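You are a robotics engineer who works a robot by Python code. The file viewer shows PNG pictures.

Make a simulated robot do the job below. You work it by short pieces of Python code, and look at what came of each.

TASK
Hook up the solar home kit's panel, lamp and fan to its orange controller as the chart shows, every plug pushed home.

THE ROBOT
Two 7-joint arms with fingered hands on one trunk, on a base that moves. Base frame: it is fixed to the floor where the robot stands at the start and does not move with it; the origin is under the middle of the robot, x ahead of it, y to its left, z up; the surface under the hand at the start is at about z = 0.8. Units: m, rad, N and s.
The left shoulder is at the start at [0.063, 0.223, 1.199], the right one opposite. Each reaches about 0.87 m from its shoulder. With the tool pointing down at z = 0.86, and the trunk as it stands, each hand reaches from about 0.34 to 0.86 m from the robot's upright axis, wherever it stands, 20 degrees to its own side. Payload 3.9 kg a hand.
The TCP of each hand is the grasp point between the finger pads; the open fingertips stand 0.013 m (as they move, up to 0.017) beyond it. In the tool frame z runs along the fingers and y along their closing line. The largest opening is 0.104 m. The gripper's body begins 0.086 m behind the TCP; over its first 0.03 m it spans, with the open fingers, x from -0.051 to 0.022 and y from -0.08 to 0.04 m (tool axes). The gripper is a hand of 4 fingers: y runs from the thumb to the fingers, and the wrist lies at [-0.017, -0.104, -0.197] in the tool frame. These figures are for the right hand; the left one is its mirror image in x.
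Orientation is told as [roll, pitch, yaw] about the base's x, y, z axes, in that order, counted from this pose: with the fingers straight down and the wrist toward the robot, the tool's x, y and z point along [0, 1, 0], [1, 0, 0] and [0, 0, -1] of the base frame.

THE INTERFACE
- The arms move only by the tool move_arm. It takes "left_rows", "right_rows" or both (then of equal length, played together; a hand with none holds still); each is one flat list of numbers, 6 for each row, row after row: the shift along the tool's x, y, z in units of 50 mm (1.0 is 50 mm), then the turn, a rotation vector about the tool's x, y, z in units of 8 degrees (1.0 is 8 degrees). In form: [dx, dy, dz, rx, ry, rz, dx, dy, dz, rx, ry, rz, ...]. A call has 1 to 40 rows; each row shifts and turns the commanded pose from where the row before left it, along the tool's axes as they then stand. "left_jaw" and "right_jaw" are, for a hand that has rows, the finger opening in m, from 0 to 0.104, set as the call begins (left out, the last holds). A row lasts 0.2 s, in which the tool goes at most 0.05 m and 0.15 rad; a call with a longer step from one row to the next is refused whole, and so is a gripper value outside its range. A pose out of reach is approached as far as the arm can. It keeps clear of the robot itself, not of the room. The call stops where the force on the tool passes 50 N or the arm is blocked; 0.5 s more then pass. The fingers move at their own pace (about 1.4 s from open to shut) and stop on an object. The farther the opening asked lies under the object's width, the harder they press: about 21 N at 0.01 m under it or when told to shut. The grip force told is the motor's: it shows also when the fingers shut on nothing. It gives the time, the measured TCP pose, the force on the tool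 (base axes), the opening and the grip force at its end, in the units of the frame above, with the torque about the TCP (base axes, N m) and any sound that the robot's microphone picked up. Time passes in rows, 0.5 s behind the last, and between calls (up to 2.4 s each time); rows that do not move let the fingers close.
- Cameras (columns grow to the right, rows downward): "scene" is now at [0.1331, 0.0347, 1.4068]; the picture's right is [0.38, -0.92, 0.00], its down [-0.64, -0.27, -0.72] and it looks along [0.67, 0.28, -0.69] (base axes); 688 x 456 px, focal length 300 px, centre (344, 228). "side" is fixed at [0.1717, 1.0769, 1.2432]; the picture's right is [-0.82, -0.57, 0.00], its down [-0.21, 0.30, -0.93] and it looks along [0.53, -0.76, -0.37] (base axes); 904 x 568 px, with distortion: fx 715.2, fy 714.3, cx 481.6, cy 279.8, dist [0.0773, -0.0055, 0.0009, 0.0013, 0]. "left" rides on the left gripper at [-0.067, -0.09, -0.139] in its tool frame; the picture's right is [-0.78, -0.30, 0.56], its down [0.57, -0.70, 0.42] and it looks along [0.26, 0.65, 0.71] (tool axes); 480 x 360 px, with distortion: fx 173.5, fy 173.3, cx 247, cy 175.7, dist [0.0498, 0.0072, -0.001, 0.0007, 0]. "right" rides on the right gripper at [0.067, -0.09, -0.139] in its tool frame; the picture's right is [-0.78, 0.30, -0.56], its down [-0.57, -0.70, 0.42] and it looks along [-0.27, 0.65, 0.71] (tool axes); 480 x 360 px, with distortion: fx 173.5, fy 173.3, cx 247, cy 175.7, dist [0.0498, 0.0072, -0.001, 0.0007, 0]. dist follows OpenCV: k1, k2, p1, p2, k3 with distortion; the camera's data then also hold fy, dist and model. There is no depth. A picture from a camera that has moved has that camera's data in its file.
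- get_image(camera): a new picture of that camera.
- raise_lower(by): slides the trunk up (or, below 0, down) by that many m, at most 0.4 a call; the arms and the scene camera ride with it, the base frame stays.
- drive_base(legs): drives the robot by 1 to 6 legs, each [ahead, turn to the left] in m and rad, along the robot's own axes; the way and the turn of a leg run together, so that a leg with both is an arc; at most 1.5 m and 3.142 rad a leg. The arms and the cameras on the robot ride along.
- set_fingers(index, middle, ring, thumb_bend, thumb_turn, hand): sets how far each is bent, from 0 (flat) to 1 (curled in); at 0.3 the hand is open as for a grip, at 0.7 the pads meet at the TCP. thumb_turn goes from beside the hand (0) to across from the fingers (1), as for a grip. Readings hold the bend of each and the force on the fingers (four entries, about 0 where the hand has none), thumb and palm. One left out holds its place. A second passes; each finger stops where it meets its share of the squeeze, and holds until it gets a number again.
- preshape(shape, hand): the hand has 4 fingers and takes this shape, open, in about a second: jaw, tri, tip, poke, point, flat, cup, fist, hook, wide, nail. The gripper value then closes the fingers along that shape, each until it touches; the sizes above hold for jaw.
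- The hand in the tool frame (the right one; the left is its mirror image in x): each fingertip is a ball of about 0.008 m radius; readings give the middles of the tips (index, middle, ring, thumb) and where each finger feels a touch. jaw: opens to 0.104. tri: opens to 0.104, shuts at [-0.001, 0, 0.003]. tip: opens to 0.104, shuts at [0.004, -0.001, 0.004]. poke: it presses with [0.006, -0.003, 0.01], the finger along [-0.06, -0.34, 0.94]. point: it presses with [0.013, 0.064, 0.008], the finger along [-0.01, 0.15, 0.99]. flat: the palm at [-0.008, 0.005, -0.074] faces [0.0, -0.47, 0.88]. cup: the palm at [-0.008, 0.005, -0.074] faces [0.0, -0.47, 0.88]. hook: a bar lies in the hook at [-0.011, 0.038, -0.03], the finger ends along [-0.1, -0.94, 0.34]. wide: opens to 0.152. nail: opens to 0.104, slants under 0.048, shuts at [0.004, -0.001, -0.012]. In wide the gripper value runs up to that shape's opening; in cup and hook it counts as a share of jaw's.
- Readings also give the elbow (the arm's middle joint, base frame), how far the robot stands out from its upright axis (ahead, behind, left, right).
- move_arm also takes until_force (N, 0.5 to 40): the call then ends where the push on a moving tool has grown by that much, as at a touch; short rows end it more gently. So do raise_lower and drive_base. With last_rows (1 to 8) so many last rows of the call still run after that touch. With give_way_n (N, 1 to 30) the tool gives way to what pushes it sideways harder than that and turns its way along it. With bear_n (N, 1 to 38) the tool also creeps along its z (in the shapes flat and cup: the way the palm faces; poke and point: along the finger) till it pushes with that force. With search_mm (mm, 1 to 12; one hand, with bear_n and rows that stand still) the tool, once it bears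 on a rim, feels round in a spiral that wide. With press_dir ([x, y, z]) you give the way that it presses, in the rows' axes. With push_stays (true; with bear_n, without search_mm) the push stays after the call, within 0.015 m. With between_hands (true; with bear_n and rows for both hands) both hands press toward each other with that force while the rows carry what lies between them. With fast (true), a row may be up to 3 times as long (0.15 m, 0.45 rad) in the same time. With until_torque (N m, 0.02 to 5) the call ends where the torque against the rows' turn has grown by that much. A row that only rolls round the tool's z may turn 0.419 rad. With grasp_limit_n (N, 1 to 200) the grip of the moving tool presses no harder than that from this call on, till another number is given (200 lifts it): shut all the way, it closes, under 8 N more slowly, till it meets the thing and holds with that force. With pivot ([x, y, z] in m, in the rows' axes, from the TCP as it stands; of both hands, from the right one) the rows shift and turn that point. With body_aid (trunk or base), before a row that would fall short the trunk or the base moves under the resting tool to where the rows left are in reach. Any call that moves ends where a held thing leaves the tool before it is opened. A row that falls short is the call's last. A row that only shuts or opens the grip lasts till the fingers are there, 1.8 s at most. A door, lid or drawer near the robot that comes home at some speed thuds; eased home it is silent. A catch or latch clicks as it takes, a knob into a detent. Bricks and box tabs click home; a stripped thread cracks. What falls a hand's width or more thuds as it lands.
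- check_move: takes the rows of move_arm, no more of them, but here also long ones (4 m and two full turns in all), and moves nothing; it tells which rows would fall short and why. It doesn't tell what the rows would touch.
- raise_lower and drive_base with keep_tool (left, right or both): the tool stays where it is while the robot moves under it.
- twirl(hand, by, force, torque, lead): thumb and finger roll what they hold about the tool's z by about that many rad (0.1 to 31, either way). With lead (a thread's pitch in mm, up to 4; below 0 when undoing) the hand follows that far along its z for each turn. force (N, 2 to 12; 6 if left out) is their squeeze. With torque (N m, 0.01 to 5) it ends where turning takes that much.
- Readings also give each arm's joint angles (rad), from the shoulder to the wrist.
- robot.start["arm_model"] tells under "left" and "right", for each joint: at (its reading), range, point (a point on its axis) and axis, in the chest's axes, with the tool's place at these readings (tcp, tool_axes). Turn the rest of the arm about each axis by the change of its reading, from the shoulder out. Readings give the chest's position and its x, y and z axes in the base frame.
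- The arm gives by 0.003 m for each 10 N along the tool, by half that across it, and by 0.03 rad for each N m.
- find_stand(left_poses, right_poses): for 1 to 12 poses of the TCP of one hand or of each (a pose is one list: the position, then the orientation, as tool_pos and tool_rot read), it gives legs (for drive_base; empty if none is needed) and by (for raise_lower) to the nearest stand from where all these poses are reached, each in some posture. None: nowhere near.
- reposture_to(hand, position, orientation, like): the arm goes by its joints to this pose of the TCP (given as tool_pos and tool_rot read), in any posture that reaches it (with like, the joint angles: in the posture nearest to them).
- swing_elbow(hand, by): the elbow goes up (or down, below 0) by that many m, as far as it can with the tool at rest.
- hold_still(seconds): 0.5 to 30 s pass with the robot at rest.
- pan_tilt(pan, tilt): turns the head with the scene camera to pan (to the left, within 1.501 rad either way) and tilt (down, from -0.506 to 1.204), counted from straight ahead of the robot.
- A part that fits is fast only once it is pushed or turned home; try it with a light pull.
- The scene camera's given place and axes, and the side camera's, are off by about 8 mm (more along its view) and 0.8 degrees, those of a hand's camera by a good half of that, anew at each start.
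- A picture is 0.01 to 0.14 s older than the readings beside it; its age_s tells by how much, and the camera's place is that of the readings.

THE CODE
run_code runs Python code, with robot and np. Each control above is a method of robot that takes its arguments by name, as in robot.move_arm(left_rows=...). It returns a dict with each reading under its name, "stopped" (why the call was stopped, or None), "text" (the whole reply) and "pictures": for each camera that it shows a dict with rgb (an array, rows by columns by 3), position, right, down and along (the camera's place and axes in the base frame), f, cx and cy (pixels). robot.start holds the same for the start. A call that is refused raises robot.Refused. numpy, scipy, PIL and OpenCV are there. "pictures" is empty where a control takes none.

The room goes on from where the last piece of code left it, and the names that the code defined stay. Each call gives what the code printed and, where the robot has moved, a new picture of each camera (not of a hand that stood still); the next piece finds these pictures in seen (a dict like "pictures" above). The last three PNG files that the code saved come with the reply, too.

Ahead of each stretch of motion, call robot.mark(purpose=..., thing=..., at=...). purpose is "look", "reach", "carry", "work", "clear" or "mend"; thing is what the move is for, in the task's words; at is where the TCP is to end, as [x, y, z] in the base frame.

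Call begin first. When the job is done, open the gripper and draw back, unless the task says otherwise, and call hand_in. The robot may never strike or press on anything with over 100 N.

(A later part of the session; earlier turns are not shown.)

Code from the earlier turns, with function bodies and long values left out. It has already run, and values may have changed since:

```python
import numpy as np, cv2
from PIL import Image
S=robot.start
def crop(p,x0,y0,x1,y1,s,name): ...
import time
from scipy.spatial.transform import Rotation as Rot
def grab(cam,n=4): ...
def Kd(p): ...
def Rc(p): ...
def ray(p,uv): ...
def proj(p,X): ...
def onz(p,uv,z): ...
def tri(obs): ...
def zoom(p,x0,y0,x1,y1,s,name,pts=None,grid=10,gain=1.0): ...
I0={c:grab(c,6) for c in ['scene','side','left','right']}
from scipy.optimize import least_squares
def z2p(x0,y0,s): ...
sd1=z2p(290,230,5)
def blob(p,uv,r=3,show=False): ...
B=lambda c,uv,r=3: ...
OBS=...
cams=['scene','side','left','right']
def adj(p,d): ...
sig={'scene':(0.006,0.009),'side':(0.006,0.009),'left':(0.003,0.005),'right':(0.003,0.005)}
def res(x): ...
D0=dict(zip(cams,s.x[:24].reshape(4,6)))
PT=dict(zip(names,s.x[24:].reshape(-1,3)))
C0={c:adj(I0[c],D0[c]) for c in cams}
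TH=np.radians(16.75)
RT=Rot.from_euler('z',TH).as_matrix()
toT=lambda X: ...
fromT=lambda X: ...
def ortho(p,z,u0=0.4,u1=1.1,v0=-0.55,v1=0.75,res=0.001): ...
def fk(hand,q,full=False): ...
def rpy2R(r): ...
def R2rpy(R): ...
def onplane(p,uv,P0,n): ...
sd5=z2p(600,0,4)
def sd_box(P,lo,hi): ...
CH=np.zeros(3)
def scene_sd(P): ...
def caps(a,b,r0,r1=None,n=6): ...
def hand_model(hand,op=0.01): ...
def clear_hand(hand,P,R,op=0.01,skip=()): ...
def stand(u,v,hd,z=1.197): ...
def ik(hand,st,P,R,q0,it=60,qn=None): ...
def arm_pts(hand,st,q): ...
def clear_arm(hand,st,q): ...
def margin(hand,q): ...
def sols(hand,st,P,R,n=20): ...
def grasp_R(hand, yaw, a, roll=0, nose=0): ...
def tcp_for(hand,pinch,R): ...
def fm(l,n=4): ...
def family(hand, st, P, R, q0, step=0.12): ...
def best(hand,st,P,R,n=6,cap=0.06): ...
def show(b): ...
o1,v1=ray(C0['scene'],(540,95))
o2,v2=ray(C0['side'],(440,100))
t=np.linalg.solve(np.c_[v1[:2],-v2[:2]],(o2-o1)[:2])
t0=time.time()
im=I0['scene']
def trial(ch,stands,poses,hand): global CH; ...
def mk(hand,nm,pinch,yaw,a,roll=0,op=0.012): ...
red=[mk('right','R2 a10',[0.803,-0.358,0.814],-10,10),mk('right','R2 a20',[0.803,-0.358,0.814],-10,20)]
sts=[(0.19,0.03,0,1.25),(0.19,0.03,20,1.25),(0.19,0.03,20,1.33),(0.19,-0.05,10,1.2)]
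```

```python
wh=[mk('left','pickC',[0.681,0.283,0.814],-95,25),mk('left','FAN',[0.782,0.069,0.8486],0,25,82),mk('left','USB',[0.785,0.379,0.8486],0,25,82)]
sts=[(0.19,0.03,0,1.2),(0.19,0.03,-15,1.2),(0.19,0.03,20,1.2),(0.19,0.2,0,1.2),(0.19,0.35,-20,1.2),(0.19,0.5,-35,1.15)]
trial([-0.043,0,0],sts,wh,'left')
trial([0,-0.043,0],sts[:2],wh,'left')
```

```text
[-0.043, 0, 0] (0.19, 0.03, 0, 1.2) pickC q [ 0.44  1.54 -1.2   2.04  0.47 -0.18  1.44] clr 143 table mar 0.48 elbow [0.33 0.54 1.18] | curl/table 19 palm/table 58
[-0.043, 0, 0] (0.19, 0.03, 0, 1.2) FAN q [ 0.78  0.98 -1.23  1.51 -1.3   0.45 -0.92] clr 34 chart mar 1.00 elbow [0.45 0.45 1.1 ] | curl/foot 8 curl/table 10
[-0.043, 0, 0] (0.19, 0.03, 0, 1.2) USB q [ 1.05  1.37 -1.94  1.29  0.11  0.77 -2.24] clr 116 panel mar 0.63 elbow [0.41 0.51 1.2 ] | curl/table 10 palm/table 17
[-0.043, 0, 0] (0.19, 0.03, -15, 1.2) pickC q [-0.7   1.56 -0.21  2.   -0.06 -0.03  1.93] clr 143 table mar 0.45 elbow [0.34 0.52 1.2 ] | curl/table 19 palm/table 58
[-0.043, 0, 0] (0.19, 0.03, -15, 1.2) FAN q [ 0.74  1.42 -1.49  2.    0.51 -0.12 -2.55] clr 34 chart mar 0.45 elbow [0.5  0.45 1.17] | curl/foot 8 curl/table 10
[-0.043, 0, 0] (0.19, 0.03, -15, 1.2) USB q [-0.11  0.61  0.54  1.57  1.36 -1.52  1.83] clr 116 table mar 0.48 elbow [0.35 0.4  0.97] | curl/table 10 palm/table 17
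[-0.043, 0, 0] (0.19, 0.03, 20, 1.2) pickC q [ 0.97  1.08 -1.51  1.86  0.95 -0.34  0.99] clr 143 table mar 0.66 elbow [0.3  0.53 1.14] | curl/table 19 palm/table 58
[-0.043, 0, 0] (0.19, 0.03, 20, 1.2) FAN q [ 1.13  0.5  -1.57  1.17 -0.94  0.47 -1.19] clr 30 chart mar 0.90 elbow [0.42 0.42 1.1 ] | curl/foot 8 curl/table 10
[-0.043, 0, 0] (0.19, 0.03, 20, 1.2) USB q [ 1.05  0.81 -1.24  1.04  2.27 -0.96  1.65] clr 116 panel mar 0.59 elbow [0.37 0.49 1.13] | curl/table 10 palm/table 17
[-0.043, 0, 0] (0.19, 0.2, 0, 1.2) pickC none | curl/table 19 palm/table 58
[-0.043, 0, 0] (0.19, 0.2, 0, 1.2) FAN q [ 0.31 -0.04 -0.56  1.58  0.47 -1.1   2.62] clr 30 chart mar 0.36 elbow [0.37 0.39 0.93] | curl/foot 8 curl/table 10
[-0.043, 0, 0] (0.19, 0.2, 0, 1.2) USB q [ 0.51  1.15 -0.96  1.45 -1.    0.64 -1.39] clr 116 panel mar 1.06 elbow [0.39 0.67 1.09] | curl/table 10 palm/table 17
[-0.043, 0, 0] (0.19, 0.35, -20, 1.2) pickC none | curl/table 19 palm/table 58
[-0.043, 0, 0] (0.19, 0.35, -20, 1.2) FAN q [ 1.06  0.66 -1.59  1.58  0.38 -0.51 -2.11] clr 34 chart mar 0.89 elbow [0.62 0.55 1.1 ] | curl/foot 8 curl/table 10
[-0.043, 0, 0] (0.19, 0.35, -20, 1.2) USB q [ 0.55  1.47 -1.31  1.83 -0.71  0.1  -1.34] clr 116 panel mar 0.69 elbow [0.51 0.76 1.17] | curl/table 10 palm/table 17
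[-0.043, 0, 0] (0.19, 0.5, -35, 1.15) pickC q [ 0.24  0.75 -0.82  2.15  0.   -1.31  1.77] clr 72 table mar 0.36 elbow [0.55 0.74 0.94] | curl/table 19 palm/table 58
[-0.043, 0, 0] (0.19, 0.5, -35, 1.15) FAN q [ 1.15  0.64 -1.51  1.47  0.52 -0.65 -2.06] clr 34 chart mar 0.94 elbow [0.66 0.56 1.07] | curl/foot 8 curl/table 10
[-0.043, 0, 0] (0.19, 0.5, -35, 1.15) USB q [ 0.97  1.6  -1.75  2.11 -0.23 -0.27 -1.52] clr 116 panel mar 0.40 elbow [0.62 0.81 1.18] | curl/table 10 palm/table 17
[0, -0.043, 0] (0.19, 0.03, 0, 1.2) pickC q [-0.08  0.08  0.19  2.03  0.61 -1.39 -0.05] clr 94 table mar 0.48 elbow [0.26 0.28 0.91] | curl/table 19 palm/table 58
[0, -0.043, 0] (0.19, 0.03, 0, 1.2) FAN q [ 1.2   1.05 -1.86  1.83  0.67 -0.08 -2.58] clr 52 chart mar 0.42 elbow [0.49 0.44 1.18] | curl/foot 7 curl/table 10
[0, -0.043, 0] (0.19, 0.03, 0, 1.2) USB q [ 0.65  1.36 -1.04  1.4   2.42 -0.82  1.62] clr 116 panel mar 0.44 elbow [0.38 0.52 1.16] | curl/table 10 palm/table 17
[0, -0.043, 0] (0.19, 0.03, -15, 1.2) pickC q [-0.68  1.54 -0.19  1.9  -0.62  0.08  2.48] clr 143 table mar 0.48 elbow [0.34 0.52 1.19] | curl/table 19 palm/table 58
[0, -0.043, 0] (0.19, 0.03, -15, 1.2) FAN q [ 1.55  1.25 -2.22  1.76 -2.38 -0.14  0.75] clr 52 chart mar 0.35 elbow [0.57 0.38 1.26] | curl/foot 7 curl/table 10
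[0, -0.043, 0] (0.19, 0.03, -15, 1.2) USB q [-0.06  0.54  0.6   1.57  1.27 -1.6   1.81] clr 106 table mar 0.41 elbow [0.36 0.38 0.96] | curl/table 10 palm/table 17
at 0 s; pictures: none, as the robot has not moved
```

```python
from scipy.spatial.transform import Slerp
LAST=dict(S)
def upd(r):
    global LAST
    LAST={**LAST,**{k:v for k,v in r.items() if k!='pictures'}}
    return r
def pose(hand,r=None):
    r=r or LAST
    return toT(r[hand+'_tool_pos']),RT.T@rpy2R(r[hand+'_tool_rot'])
def cur_stand(r=None):
    r=r or LAST
    return toT(r['chest position']),RT.T@np.array(r['chest axes']).T
def qnow(hand): return np.array(LAST[hand+'_joint angles'])
def mark(purpose,thing,P): robot.mark(purpose=purpose,thing=thing,at=[float(x) for x in fromT(P)])
def path(P0,R0_,wps,v=0.03,w=0.11,n=None,ease=True):
    Ps=[P0]+[np.array(p,float) for p,r in wps]; Rs=Rot.from_matrix([R0_]+[r for p,r in wps])
    L=[max(np.linalg.norm(Ps[i+1]-Ps[i])/v,(Rs[i+1]*Rs[i].inv()).magnitude()/w,1e-3) for i in range(len(wps))]
    T=np.r_[0,np.cumsum(L)]
    if n is None: n=max(1,int(np.ceil(T[-1]+(2 if ease and T[-1]>2 else 0))))
    sp=np.ones(n)
    if ease and n>4: sp[[0,-1]]=0.35; sp[[1,-2]]=0.75
    s=np.clip(np.cumsum(sp)/sp.sum()*T[-1],0,T[-1])
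    Pp=np.array([np.interp(s,T,np.array(Ps)[:,k]) for k in range(3)]).T; Rp=Slerp(T,Rs)(s).as_matrix()
    if len(wps)>1 and n>4:
        Q=np.vstack([P0,Pp]); Q[1:-1]=0.25*Q[:-2]+0.5*Q[1:-1]+0.25*Q[2:]; Pp=Q[1:]
    return list(zip(Pp,Rp))
def rows_of(P0,R0_,pp):
    out=[]
    for P,R in pp:
        out+=list(R0_.T@(P-P0)/0.05)+list(Rot.from_matrix(R0_.T@R).as_rotvec()/np.radians(8)); P0,R0_=P,R
    return [float(x) for x in out]
def simpath(hand,pp,op=0.012,q=None,st=None,verbose=True):
    st=st or cur_stand(); q=qnow(hand) if q is None else q; wa=(9,);wh=(9,);wm=9;bad=0
    for i,(P,R) in enumerate(pp):
        q,ok=ik(hand,st,P,R,q); bad+=not ok
        wa=min(wa,clear_arm(hand,st,q)+(i,)); wh=min(wh,clear_hand(hand,P,R,op)[0]+(i,)); wm=min(wm,margin(hand,q))
    if verbose: print(hand,'rows',len(pp),'fail',bad,'arm',wa,'hand',wh,'margin %.2f'%wm,'q',np.round(q,2),'elbow',np.round(arm_pts(hand,st,q)[3],3))
    return q
def rep(r,hand):
    P,R=pose(hand,r)
    print('t',r['time_s'],'stopped',r['stopped'],hand,'P',P,'F',np.round(toT(r[hand+'_contact_force']),1),'M',np.round(toT(r[hand+'_moment']),2),'open',r[hand+'_opening'],'grip',r[hand+'_gripper_force'],'q',r[hand+'_joint angles'],'elbow',np.round(toT(r[hand+'_elbow']),3),'ff',r[hand+'_finger forces'])
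    t=r['text'].split('\n'); ex=[l for l in t if not any(l.startswith(k) for k in S.keys())]
    if ex: print('  ',ex)
def go(hand,wps,v=0.03,w=0.11,n=None,jaw=None,hold=0,ease=True,**kw):
    P0,R0_=pose(hand); pp=path(P0,R0_,wps,v,w,n,ease); rows=rows_of(P0,R0_,pp)+[0.]*6*hold
    a={hand+'_rows':rows}
    if jaw is not None: a[hand+'_jaw']=jaw
    r=upd(robot.move_arm(**a,**kw)); rep(r,hand); return r
def chk(hand,wps,v=0.03,w=0.11,op=0.012):
    P0,R0_=pose(hand); pp=path(P0,R0_,wps,v,w); simpath(hand,pp,op)
    print(robot.check_move(**{hand+'_rows':rows_of(P0,R0_,pp)})['text'])
bn=np.array([0.866,0,-0.5]); bd=np.array([-0.5,0,-0.866]); 
def chart_R(t):
    z=np.cos(np.radians(t))*np.array([0,-1.,0])+np.sin(np.radians(t))*bd; z/=np.linalg.norm(z); y=bn/np.linalg.norm(bn); return np.c_[np.cross(y,z),y,z]
PCH=np.array([0.553,0.155,0.808])-bd*0.195+bn*0.002
sts=[(0.188,-0.028,0,1.2),(0.188,-0.028,0,1.26)]
trial([0,0.055,0],sts,red,'right')
trial([0,-0.04,0],sts,wh,'left')
trial([0,0,0],sts,[('chart',PCH,chart_R(15),0.04)],'left')
```

```text
[0, 0.055, 0] (0.188, -0.028, 0, 1.2) R2 a10 q [ 0.54  0.5  -0.57  1.36  0.09 -1.87  2.24] clr 44 chart mar 0.14 elbow [ 0.44 -0.36  0.99] | curl/table 33 wrist/chart 61
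[0, 0.055, 0] (0.188, -0.028, 0, 1.2) R2 a20 q [ 1.61  0.82 -2.22  1.3  -1.79  1.16 -0.33] clr 32 chart mar 0.35 elbow [ 0.54 -0.36  1.25] | curl/table 24 wrist/chart 41
[0, 0.055, 0] (0.188, -0.028, 0, 1.26) R2 a10 q [ 1.36  0.74 -1.99  1.01 -1.8   1.24 -0.61] clr 41 wall mar 0.57 elbow [ 0.54 -0.36  1.24] | curl/table 33 wrist/chart 61
[0, 0.055, 0] (0.188, -0.028, 0, 1.26) R2 a20 q [ 0.45  0.51 -0.69  1.32  0.   -1.64  2.46] clr 32 chart mar 0.36 elbow [ 0.41 -0.36  1.04] | curl/table 24 wrist/chart 41
[0, -0.04, 0] (0.188, -0.028, 0, 1.2) pickC q [ 0.06  0.03  0.69  1.69 -2.43  1.51  2.57] clr 89 table mar 0.43 elbow [0.3  0.22 0.91] | curl/table 19 palm/table 58
[0, -0.04, 0] (0.188, -0.028, 0, 1.2) FAN q [ 1.27  1.14 -2.    1.79  0.51  0.1  -2.43] clr 49 chart mar 0.56 elbow [0.48 0.4  1.2 ] | curl/foot 7 curl/table 10
[0, -0.04, 0] (0.188, -0.028, 0, 1.2) USB q [ 0.33  0.97 -0.31  0.82 -1.19  1.28 -1.82] clr 116 panel mar 0.73 elbow [0.37 0.42 1.05] | curl/table 10 palm/table 17
[0, -0.04, 0] (0.188, -0.028, 0, 1.26) pickC q [ 0.36  1.43 -1.21  1.67 -0.12  0.11  1.94] clr 143 table mar 0.85 elbow [0.33 0.47 1.2 ] | curl/table 19 palm/table 58
[0, -0.04, 0] (0.188, -0.028, 0, 1.26) FAN q [ 0.52  0.95 -1.01  1.72  1.35 -0.52  2.56] clr 49 chart mar 0.45 elbow [0.41 0.4  1.11] | curl/foot 7 curl/table 10
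[0, -0.04, 0] (0.188, -0.028, 0, 1.26) USB q [ 0.51  1.09 -0.72  0.98  2.21 -1.06  1.46] clr 116 panel mar 0.65 elbow [0.39 0.43 1.15] | curl/table 10 palm/table 17
[0, 0, 0] (0.188, -0.028, 0, 1.2) chart q [-0.05  0.29  0.35  1.86 -1.81  1.54 -2.44] clr 124 table mar 0.47 elbow [0.27 0.29 0.93] | curl/chart 4 palm/chart 43
[0, 0, 0] (0.188, -0.028, 0, 1.26) chart q [-0.17  0.82 -0.08  1.75 -1.32  0.98 -2.6 ] clr 159 chart mar 0.41 elbow [0.24 0.4  1.06] | curl/chart 4 palm/chart 43
at 0 s; pictures: none, as the robot has not moved
```

```python
mark('reach','the chart (in the way of the red lead and the fan socket)',PCH)
r=upd(robot.drive_base(legs=[[0.19,float(TH)]]))
print(r['text']); print(cur_stand())
```

```text
time_s: 2.1
left_tool_pos: [0.3573, 0.6097, 1.0777]
left_tool_rot: [0.0, -0.001, 0.293]
left_contact_force: [0.1, 0.5, 0.5]
left_moment: [0.0, 0.0, -0.01]
left_opening: 0.1038
left_gripper_force: 0.1
left_shape: jaw
left_bend: [0.3, 0.3, 0.3, 0.3, 0.98]
left_finger forces: [0.1, 0.0, 0.0, 0.0, 0.0, 0.0]
left_fingertips: [[-0.0125, 0.059, 0.0025], [0.0113, 0.06, 0.0046], [0.0354, 0.0603, -0.0002], [-0.0001, -0.0599, 0.0007]]
left_joint angles: [-0.363, 0.798, 1.023, 2.358, 1.295, -1.765, 0.03]
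left_elbow: [0.0519, 0.4511, 1.0248]
right_tool_pos: [0.6343, 0.2605, 1.1626]
right_tool_rot: [0.0, -0.002, 0.293]
right_contact_force: [-0.3, -1.1, 0.7]
right_moment: [-0.01, -0.01, -0.03]
right_opening: 0.1038
right_gripper_force: 0.1
right_shape: jaw
right_bend: [0.3, 0.3, 0.3, 0.3, 0.98]
right_finger forces: [0.0, 0.1, 0.0, 0.1, 0.1, 0.0]
right_fingertips: [[0.0128, 0.0588, 0.0026], [-0.0111, 0.0601, 0.0037], [-0.0352, 0.0597, 0.0003], [0.0003, -0.0597, 0.0011]]
right_joint angles: [1.798, 0.637, -1.119, 1.618, -1.887, 1.646, -1.815]
right_elbow: [0.607, -0.1167, 1.3105]
trunk travel left (down, up): [-0.65, 0.29]
robot x, y, heading: [0.1856, 0.0294, 0.292]
stands out: [0.573, 0.242, 0.559, 0.323]
chest position: [0.1859, 0.0261, 1.1972]
chest axes: [[0.9575, 0.2885, 0.0007], [-0.2885, 0.9575, 0.0], [-0.0007, -0.0002, 1.0]]
head pan, tilt: [0.394, 0.764]
(array([ 0.1855, -0.0286,  1.1972]), array([[ 1.    , -0.0003, -0.0007],
       [ 0.0003,  1.    ,  0.    ],
       [ 0.0007,  0.    ,  1.    ]]))
at 2 s; pictures: scene, right, left, side
```

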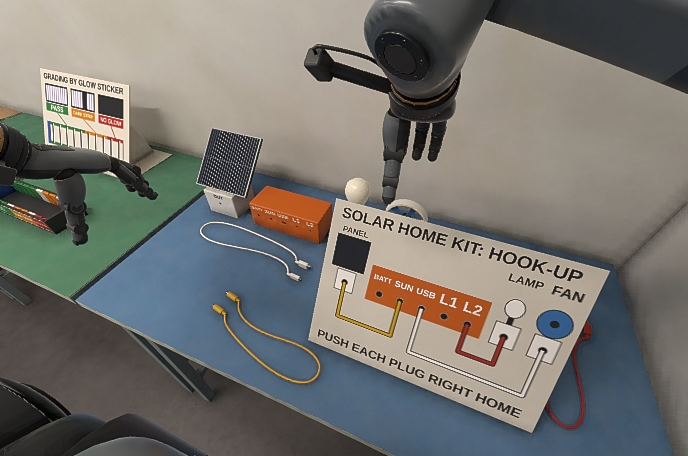

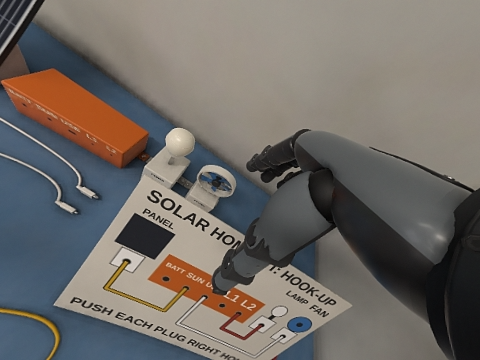

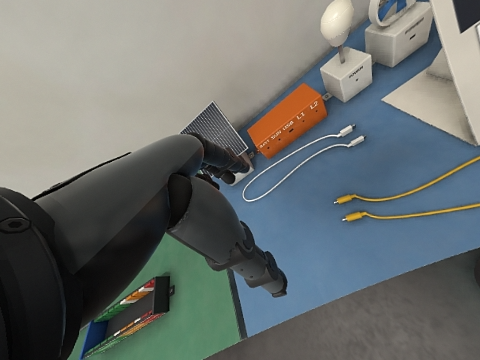

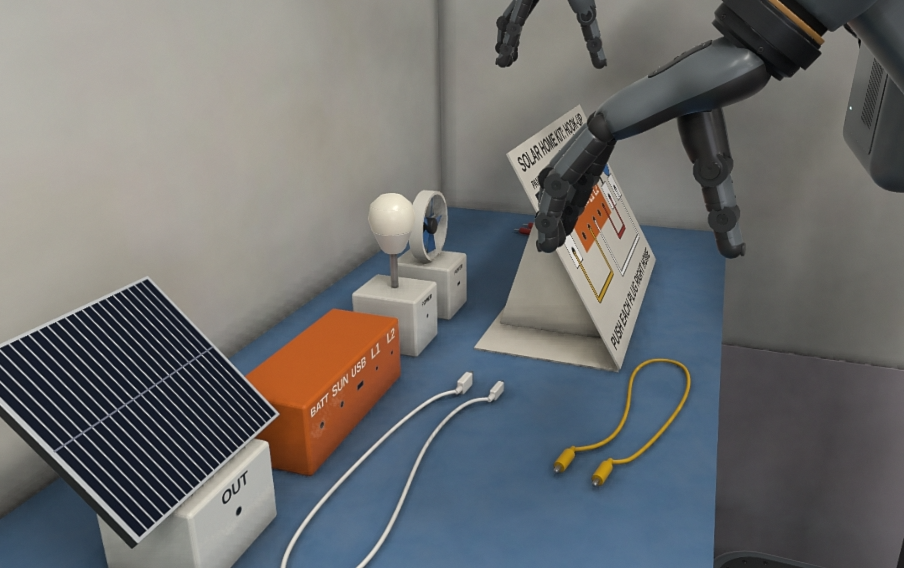

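```python
I1={c:grab(c,4) for c in ['scene','side','left','right']}
ST0=dict(S); ST1=dict(LAST)
C1={c:adj(I1[c],D0[c]) for c in cams}
def vis(p,names_):
    out=[]
    for n in names_:
        if (PT[n]-p['position'])@p['along']>0.05:
            out.append(proj(p,PT[n]))
    return np.array(out)
zoom(C1['left'],230,0,480,240,5,'a.png',pts=vis(C1['left'],PT))
zoom(C1['right'],0,60,260,330,5,'b.png',pts=vis(C1['right'],PT))
def tips_w(hand,r): return np.array(r[hand+'_tool_pos'])+np.array(r[hand+'_fingertips'])@rpy2R(r[hand+'_tool_rot']).T
zoom(C1['side'],480,0,780,280,4,'c.png',pts=proj(C1['side'],np.vstack([tips_w('left',LAST),tips_w('right',LAST)])),gain=1.6,grid=20)
```

```text
at 2 s; pictures: a.png, b.png, c.png
```

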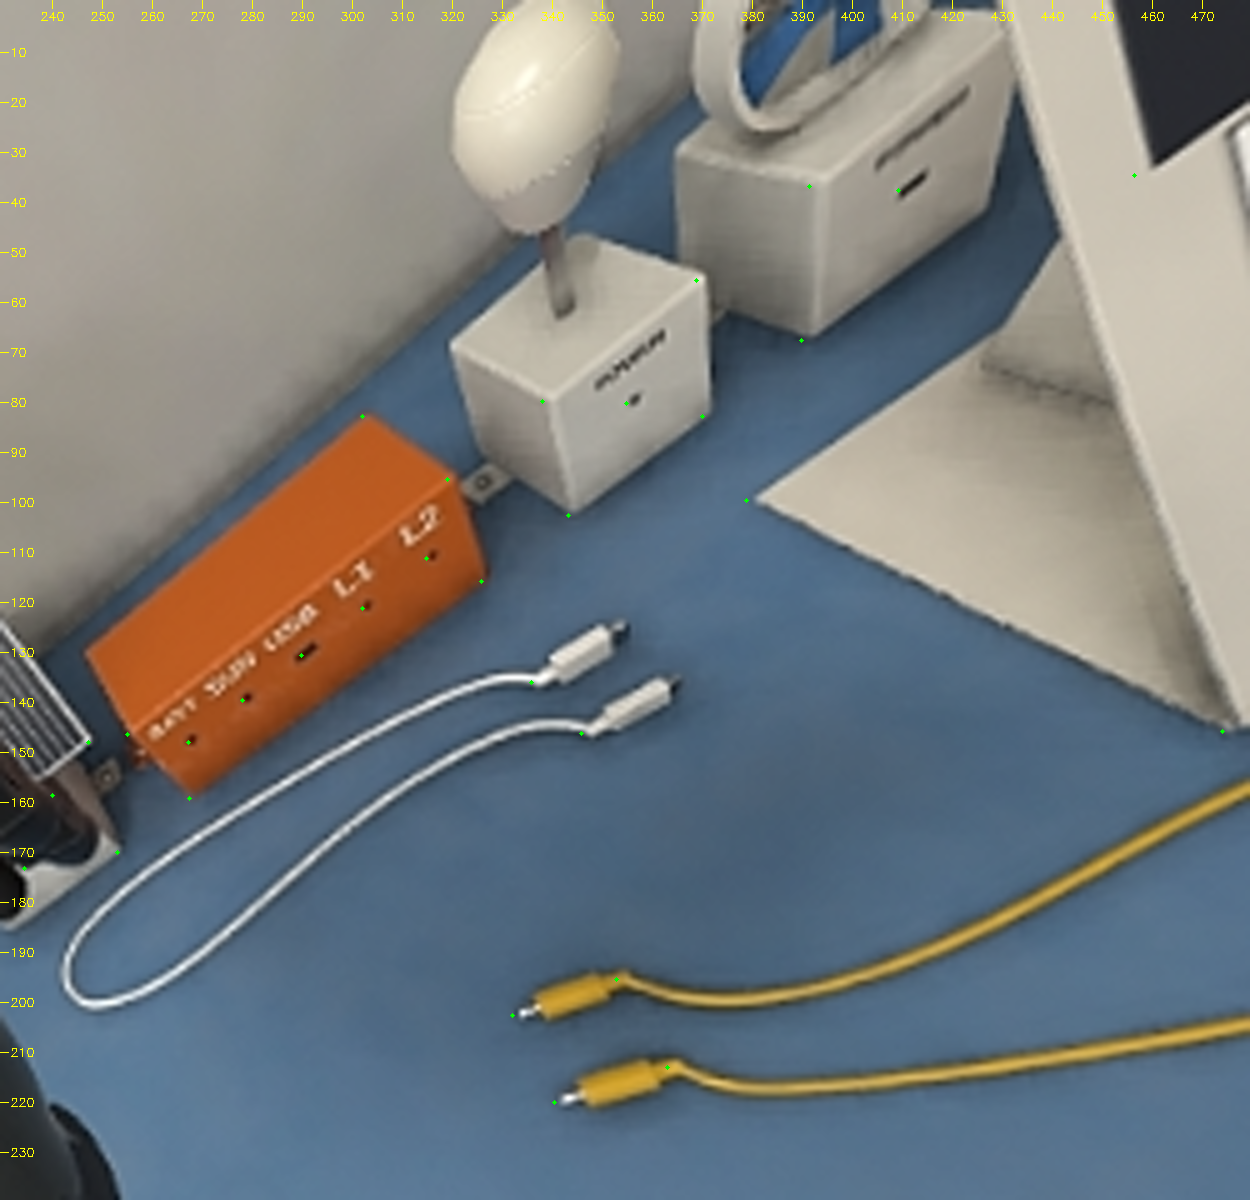

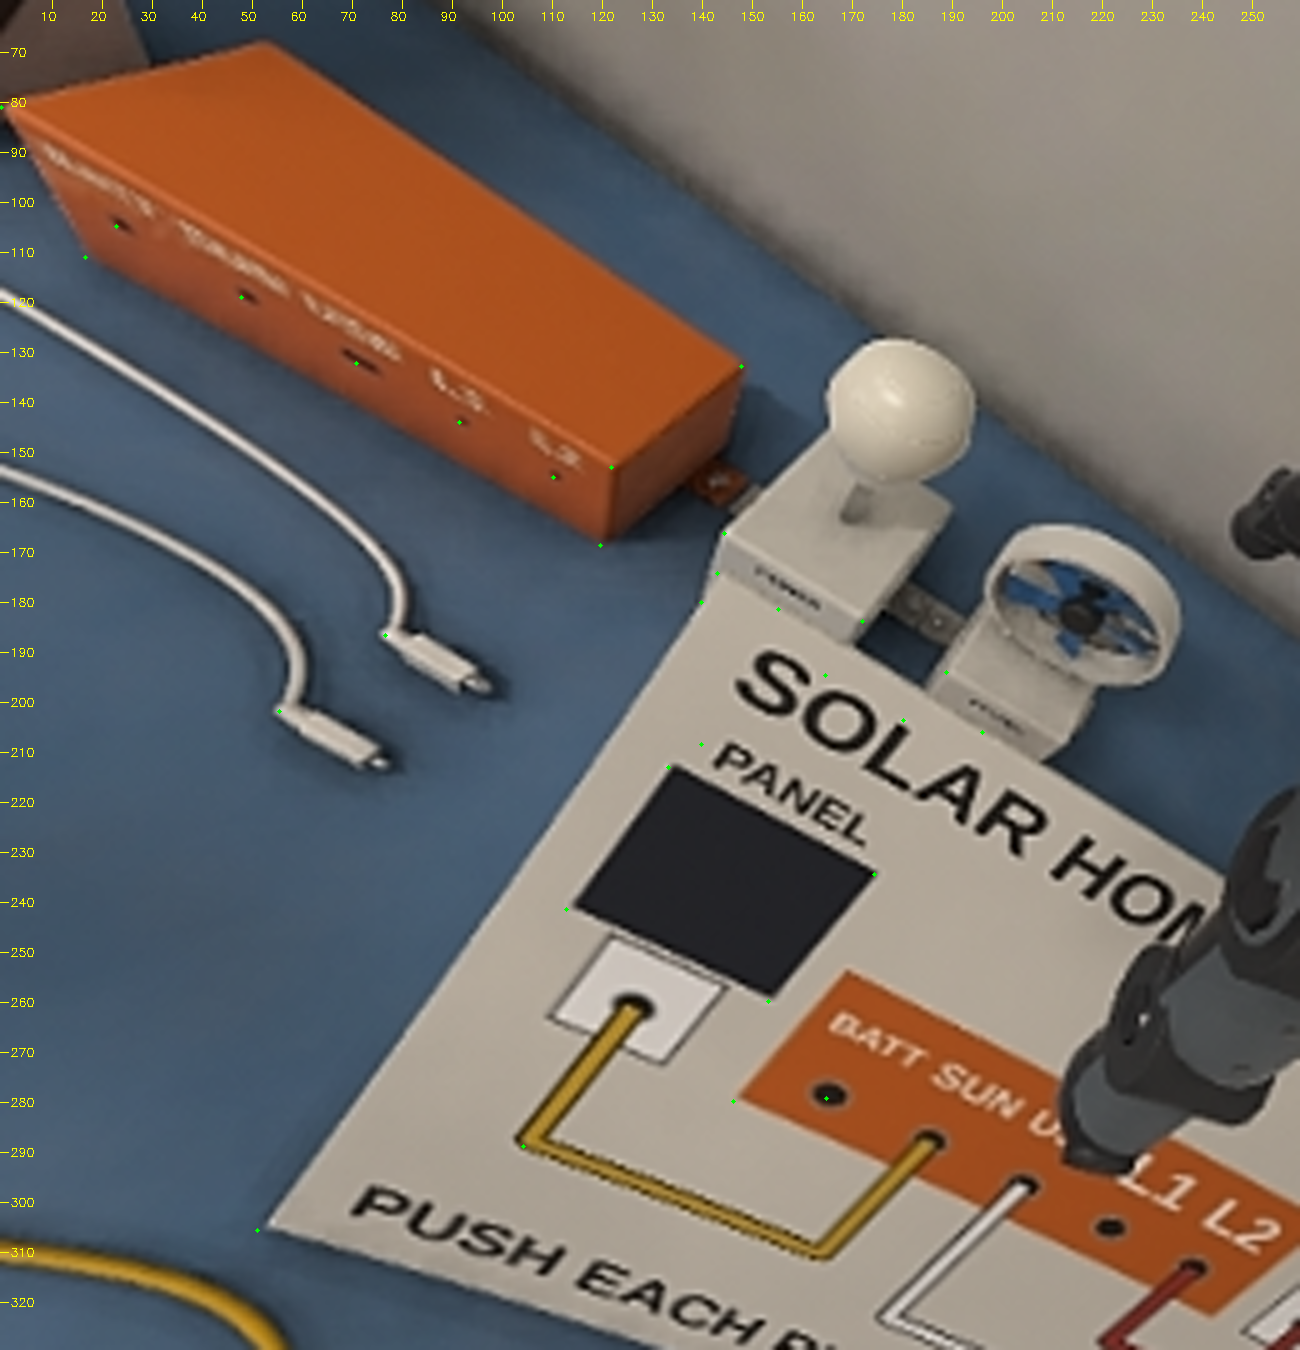

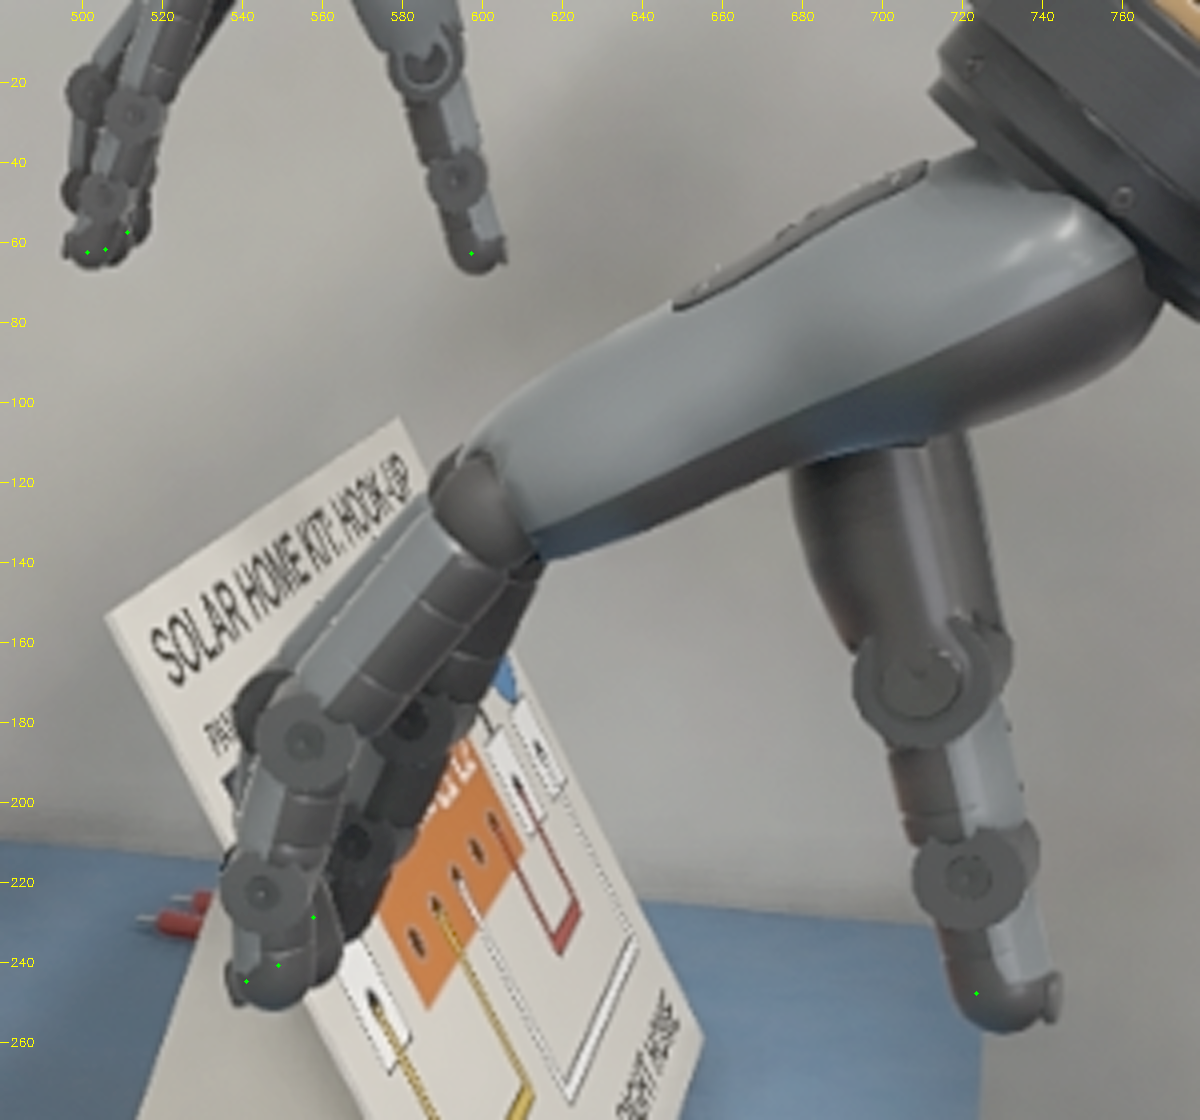

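```python
VIEWS={}; OB=[]; KN={}
for c in cams: VIEWS[c+'0']=(c,I0[c])
for c in ['scene','left','right']: VIEWS[c+'1']=(c,I1[c])
for n,o in OBS.items():
    for c,uv in o.items(): OB.append((c+'0',n,uv,0.25 if n in('OUT','BATT','SUN','USB','L1','L2','LAMP') else (0.9 if n[:3] in('ctl','lam','fan','pbT','pbB','WAb','WCb') else 0.45)))
OB.append(('side0','FAN',B('side',sd1(843,266),4),0.25))
l1=z2p(230,0,5); r1=z2p(0,60,5); s7=z2p(480,0,4)
for n,XY,r_ in [('BATT',(191,740),3),('SUN',(246,697),3),('USB',(306,652),4),('L1',(367,604),3),('L2',(432,554),3),('LAMP',(634,399),3),('FAN',(912,184),5)]: OB.append(('left1',n,blob(I1['left'],l1(*XY),r_),0.25))
for n,XY in [('chFoot',(754,498)),('cP4',(1154,170)),('lampTFL',(551,397)),('lampBFL',(574,512)),('fanTFL',(820,180)),('fanBFL',(812,336)),('Y1tip',(518,1015)),('Y2tip',(560,1101)),('Y1back',(626,977)),('Y2back',(678,1066)),('ctlBFL',(192,798)),('ctlTBR',(368,411))]: OB.append(('left1',n,l1(*XY),0.7))
for n,XY,r_ in [('BATT',(121,225),3),('SUN',(246,296),3),('USB',(360,361),5),('L1',(463,421),2),('L2',(557,476),2),('cBATT',(828,1094),6)]: OB.append(('right1',n,blob(I1['right'],r1(*XY),r_),0.3))
for n,XY in [('cP1',(674,764)),('cP2',(877,872)),('cP3',(773,998)),('cP4',(572,906)),('cO4',(739,1097)),('cY',(527,1140)),('chBL',(266,1226)),('ctlTFR',(612,467)),('ctlBFR',(604,543)),('ctlTBR',(743,366))]: OB.append(('right1',n,r1(*XY),0.5))
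for n in ['BATT','SUN','USB','L1','L2','OUT','cBATT']: OB.append(('scene1',n,blob(I1['scene'],proj(C1['scene'],PT[n]),2 if n!='cBATT' else 4),0.4))
def known(name,view,X,uv,s): KN[name]=np.array(X); OB.append((view,name,uv,s))
known('k1','side0',tips_w('left',ST0)[3],sd5(821,902),1.2); known('k2','side0',tips_w('left',ST0)[2],sd5(143,833),1.2)
known('k3','side0',tips_w('left',ST1)[3],s7(1002,989),1.2); known('k4','side0',tips_w('left',ST1)[2],s7(274,972),1.2)
known('k5','side0',tips_w('right',ST1)[3],s7(477,250),0.8)
def BA(verbose=True):
    global D0,PT,DV
    nm=[n for n in dict.fromkeys(o[1] for o in OB) if n not in KN]; vs=list(VIEWS); mv=[v for v in vs if VIEWS[v][0]!='side']
    by={v:[o for o in OB if o[0]==v] for v in vs}
    def un(x):
        D=dict(zip(cams,x[:24].reshape(4,6))); E=dict(zip(mv,x[24:24+6*len(mv)].reshape(-1,6))); X=dict(zip(nm,x[24+6*len(mv):].reshape(-1,3))); return D,E,X
    def f(x):
        D,E,X=un(x); X.update(KN); r=[]
        for v in vs:
            c,p=VIEWS[v]; q=adj(p,D[c]+E.get(v,0))
            if by[v]:
                uv=np.atleast_2d(proj(q,np.array([X[o[1]] for o in by[v]])))
                r+=list(((uv-np.array([o[2] for o in by[v]]))/np.array([[o[3]] for o in by[v]])).ravel())
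            if v in E: r+=list(E[v][:3]/0.0007)+list(E[v][3:]/0.0015)
        for c in cams: r+=list(D[c][:3]/sig[c][0])+list(D[c][3:]/sig[c][1])
        for n in['BATT','SUN','USB','L1','OUT','LAMP','FAN']: r.append((X[n][2]-X['L2'][2])/0.0002)
        for n in['ctlBFL','pbBFR','lampBFL','lampBFR','fanBFL']: r.append((X[n][2]-X['ctlBFR'][2])/0.001)
        r+=[(X['chTL'][2]-X['chTR'][2])/0.0005,(X['chBL'][2]-X['chBR'][2])/0.0005]
        return np.array(r)
    x0=np.r_[np.concatenate([D0[c] for c in cams]),np.zeros(6*len(mv)),np.concatenate([PT[n] for n in nm])]
    s=least_squares(f,x0,loss='soft_l1',x_scale=1e-3,max_nfev=25)
    D0,DV,X=un(s.x); PT.update(X)
    if verbose:
        print('rms',np.sqrt(np.mean(s.fun**2))); 
        for c in cams: print(c,D0[c])
        for v in DV: print(v,DV[v])
        for n in['OUT','BATT','SUN','USB','L1','L2','LAMP','FAN','ctlBFR','lampBFL','chTL','chTR','chBL','chFoot','Y1tip','Y2tip']: print(n,toT(PT[n]))
        al={**PT,**KN}
        for o in OB:
            c,p=VIEWS[o[0]]; e=proj(adj(p,D0[c]+DV.get(o[0],0)),al[o[1]])-o[2]
            if np.linalg.norm(e)>max(1.0,2.5*o[3]) or o[1] in KN: print('res',o[0],o[1],e)
BA()
```

```text
rms 0.38190186264634296
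scene [-0.0019  0.0065  0.0054 -0.0032  0.0147  0.0003]
side [ 0.0002  0.0034  0.0014 -0.0028  0.0027 -0.0017]
left [-0.0028 -0.0015  0.0027 -0.0016 -0.001   0.0049]
right [ 0.0024 -0.0012  0.0026  0.001   0.0039  0.0049]
scene0 [-0.      0.0001 -0.0001 -0.0001 -0.0001  0.    ]
left0 [ 0.0004 -0.     -0.0003  0.0003  0.001   0.0004]
right0 [ 0.     -0.0001  0.0001  0.0004  0.0005  0.0007]
scene1 [-0.     -0.0001  0.0001  0.0001  0.0003  0.    ]
left1 [-0.0006 -0.      0.0005 -0.0005 -0.0012 -0.0001]
right1 [ 0.0001  0.0001  0.     -0.0003 -0.0002 -0.0003]
OUT [0.8106 0.5877 0.8462]
BATT [0.8102 0.4573 0.8463]
SUN [0.8101 0.4174 0.8461]
USB [0.8098 0.3773 0.8462]
L1 [0.8097 0.3372 0.8462]
L2 [0.8096 0.2971 0.8462]
LAMP [0.8094 0.1868 0.8462]
FAN [0.8092 0.0664 0.8462]
ctlBFR [0.811  0.2747 0.8033]
lampBFL [0.8111 0.2227 0.8037]
chTL [0.7062 0.177  1.0666]
chTR [ 0.7022 -0.243   1.0667]
chBL [0.5556 0.1785 0.8064]
chFoot [0.7481 0.177  0.8043]
Y1tip [0.586  0.4059 0.8084]
Y2tip [0.5468 0.4144 0.8091]
res side0 k1 [-0.0987 -0.8241]
res side0 k2 [-0.7127  1.0085]
res side0 k3 [ 0.1459 -0.1824]
res side0 k4 [-0.7329  0.8156]
res side0 k5 [ 0.7139 -0.2309]
at 2 s; pictures: none, as the robot has not moved
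```

```python
_sd=scene_sd
OFF=np.array([0.0035,-0.0018,-0.0024])
def scene_sd(P): return _sd(P-OFF)
ZTAB=0.8032
def cam(c,n=3):
    p=grab(c,n); q=adj(p,D0[c]); q['raw']=p; q['state']=dict(LAST); q['cam']=c; return q
PCH=np.array([0.6523,0.152,0.970]); RCH=chart_R(12)
wps=[(PCH+[-0.004,0.10,0.015],RCH),(PCH+[0,0.055,0.003],RCH)]
chk('left',wps,op=0.04)
pp=path(*pose('left'),wps+[(PCH,RCH),(PCH+[0,0.055,0],RCH),(PCH+[0,-0.04,0],RCH)]); simpath('left',pp)
```

```text
left rows 17 fail 0 arm (0.138633880072966, 'table', 16) hand (0.024776290590389605, 'index', 'chart', 16) margin 0.17 q [-0.12  0.43  0.35  2.13  1.48 -1.48  1.  ] elbow [0.248 0.325 0.938]
every row is in reach
left fingertips at the last pose, as now bent (base frame): [[0.621, 0.396, 0.953], [0.61, 0.397, 0.933], [0.596, 0.402, 0.913], [0.516, 0.369, 1.003]]
left rows 24 fail 0 arm (0.126934365671244, 'chart', 23) hand (-0.011837274800822792, 'curl', 'chart', 22) margin 0.17 q [-0.14  0.34  0.11  2.27  1.25 -1.35  1.13] elbow [0.242 0.295 0.925]
at 2 s; pictures: scene, side
```

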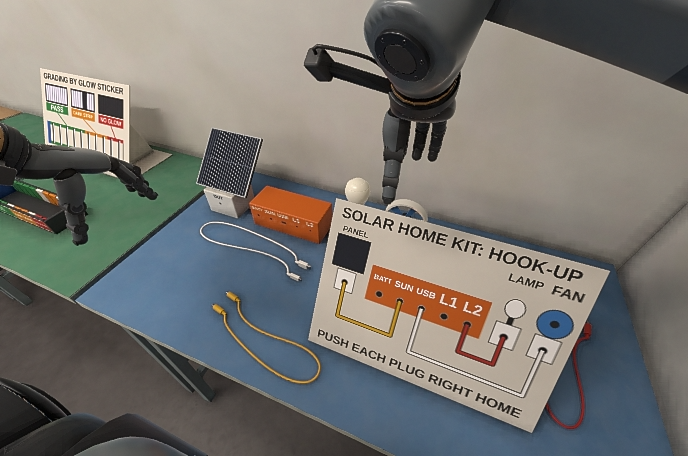

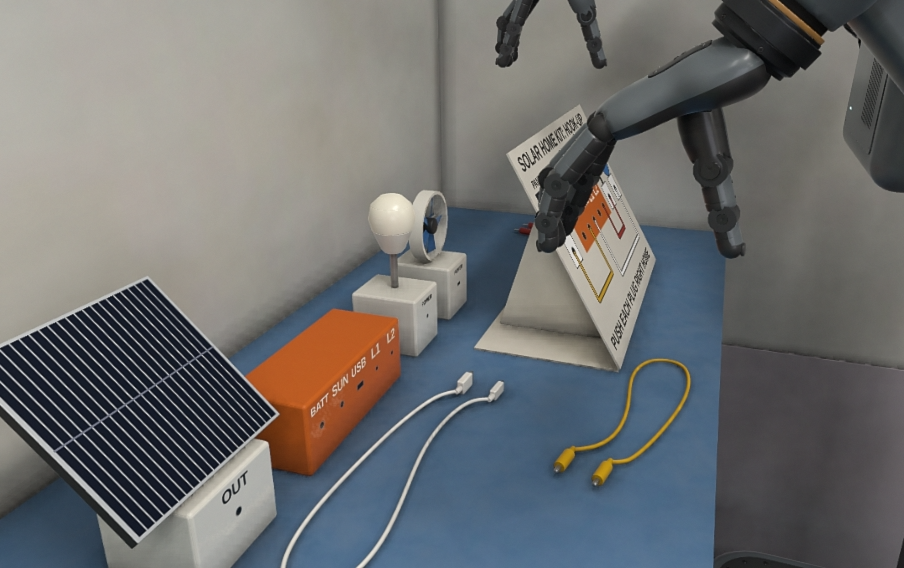

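```python
mark('reach','the chart (in the way of the red lead and the fan socket)',PCH)
r=go('left',[(PCH+[-0.004,0.10,0.015],RCH),(PCH+[0,0.045,0.002],RCH),(PCH,RCH)],jaw=0.04)
```

```text
t 6.3 stopped None left P [0.6524 0.1504 0.9687] F [0.9 0.1 0.4] M [ 0.01 -0.01  0.01] open 0.0397 grip 0.1 q [-0.164, 0.471, 0.18, 2.227, 1.408, -1.312, 1.084] elbow [0.235 0.332 0.944] ff [0.0, 0.0, 0.0, 0.1, 0.0, 0.0]
   ["left joints allow a turn about the tool's z of: [3.491, -2.618]"]
at 6 s; pictures: scene, left, side
```

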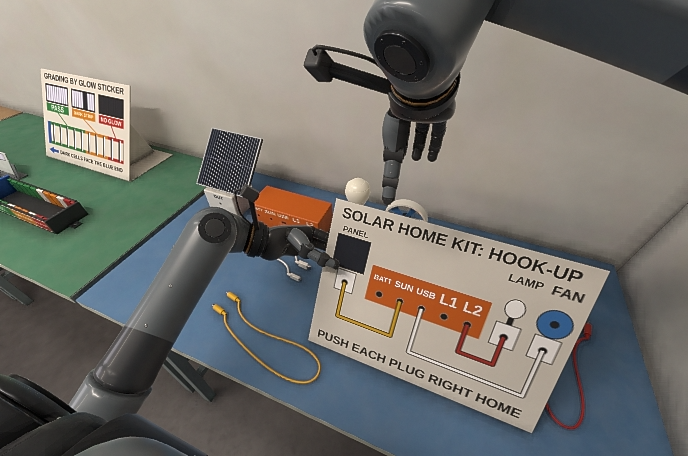

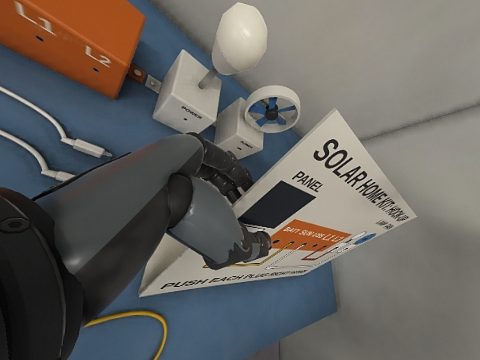

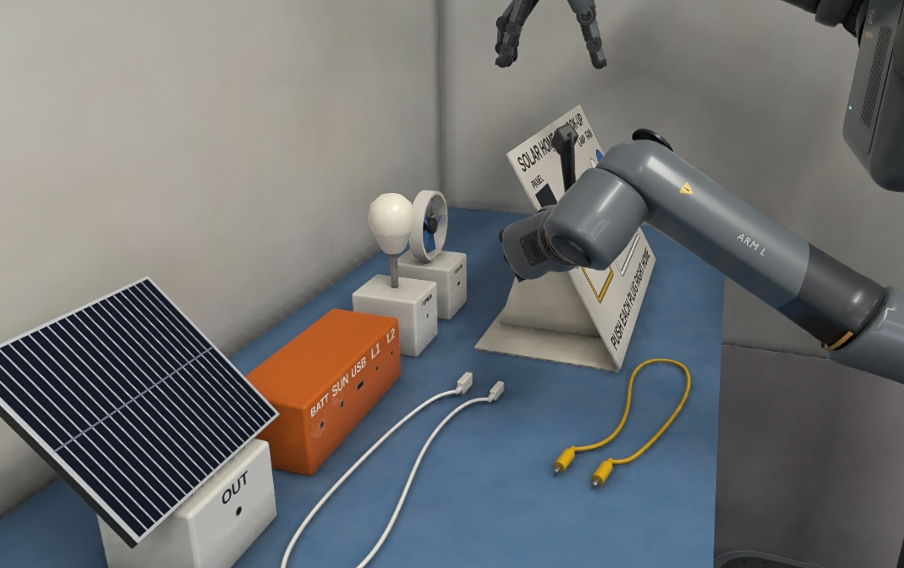

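```python
def still(hand,n=1,jaw=None,**kw):
    a={hand+'_rows':[0.]*6*n}
    if jaw is not None: a[hand+'_jaw']=jaw
    r=upd(robot.move_arm(**a,**kw)); rep(r,hand); return r
mark('carry','the chart, slid aside to free the red lead',PCH+[0,0.053,0])
r=still('left',1,0.0)
print(r['left_fingertips'])
P,R=pose('left')
if np.linalg.norm(r['left_contact_force'])<8:
    r=go('left',[(P+[0,0.053,0],R)],v=0.005,until_force=8)
```

```text
t 8.5 stopped None left P [0.6523 0.1506 0.9687] F [-0.5 -0.7  0.1] M [ 0.03 -0.12 -0.07] open 0.0 grip 21.6 q [-0.164, 0.471, 0.18, 2.227, 1.408, -1.311, 1.08] elbow [0.236 0.33  0.943] ff [10.1, 5.7, 4.4, 0.0, 20.0, 0.1]
   ['left_mean force: [0.09, -0.18, -0.09]', 'left_touch: [[-0.0067, -0.0011, 0.0035], [0.0112, -0.0008, 0.0042], [0.0298, -0.0007, 0.0013], [-0.0002, -0.0037, 0.0029]]', 'right_mean force: [0.06, -0.06, -0.29]', "left joints allow a turn about the tool's z of: [3.491, -2.618]"]
[[-0.0068, 0.0038, 0.004], [0.0117, 0.0052, 0.0039], [0.0302, 0.0045, 0.001], [-0.0005, -0.0087, 0.0029]]
t 11.4 stopped None left P [0.6516 0.204  0.9696] F [ 0.1 -0.4 -0.5] M [-0.05 -0.12 -0.04] open 0.0 grip 20.8 q [-0.161, 0.513, 0.305, 2.136, 1.534, -1.382, 0.995] elbow [0.238 0.346 0.949] ff [10.0, 5.5, 4.8, 0.1, 20.1, 0.1]
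   ['left_touch: [[-0.0069, -0.001, 0.0035], [0.0109, -0.0018, 0.004], [0.03, -0.0001, 0.0011], [0.0007, -0.0041, 0.0027]]', "left joints allow a turn about the tool's z of: [2.443, -2.443]"]
at 11 s; pictures: scene, left, side
```

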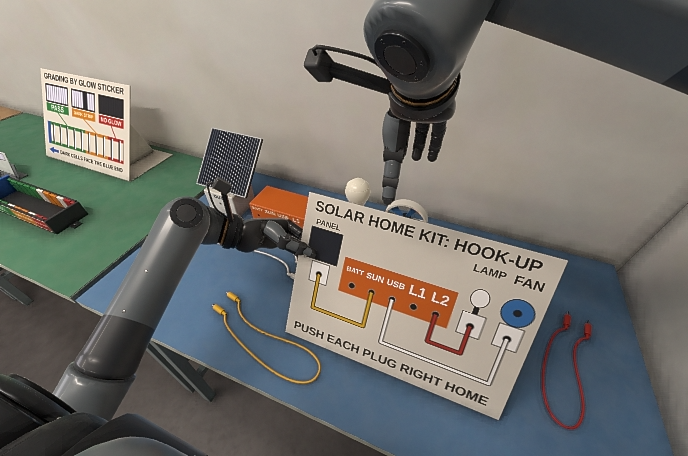

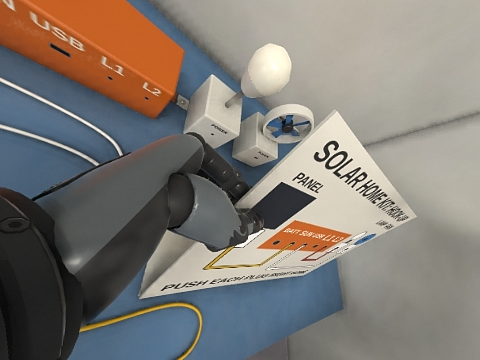

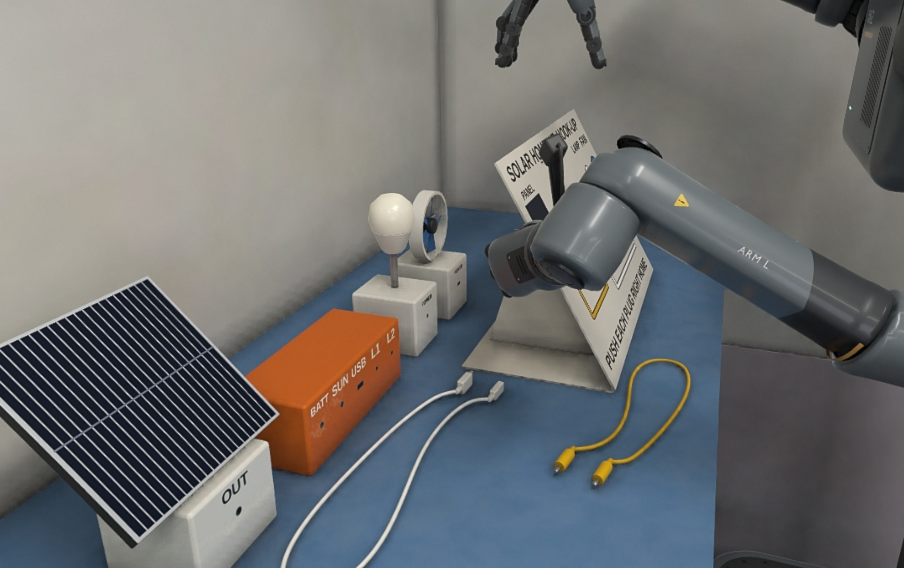

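```python
c2={c:cam(c,4) for c in ['scene','side','left']}
zoom(c2['scene'],470,240,640,445,6,'a.png')
Image.fromarray(ortho(c2['scene'],0.808,0.54,0.88,-0.42,-0.22,0.0004)).save('b.png')
zoom(c2['left'],0,0,200,130,7,'c.png',gain=1.4)
for n,uv,z in[('TL',(309,192),1.0666),('TR',(568,261),1.0666),('BL',(286,331),0.8064),('BR',(498,419),0.8064)]: print(n,toT(onz(c2['scene'],uv,z)))
```

```text
TL [0.7023 0.2286 1.0666]
TR [ 0.7    -0.1909  1.0666]
BL [0.5553 0.2287 0.8064]
BR [ 0.5527 -0.1895  0.8064]
at 11 s; pictures: a.png, b.png, c.png
```

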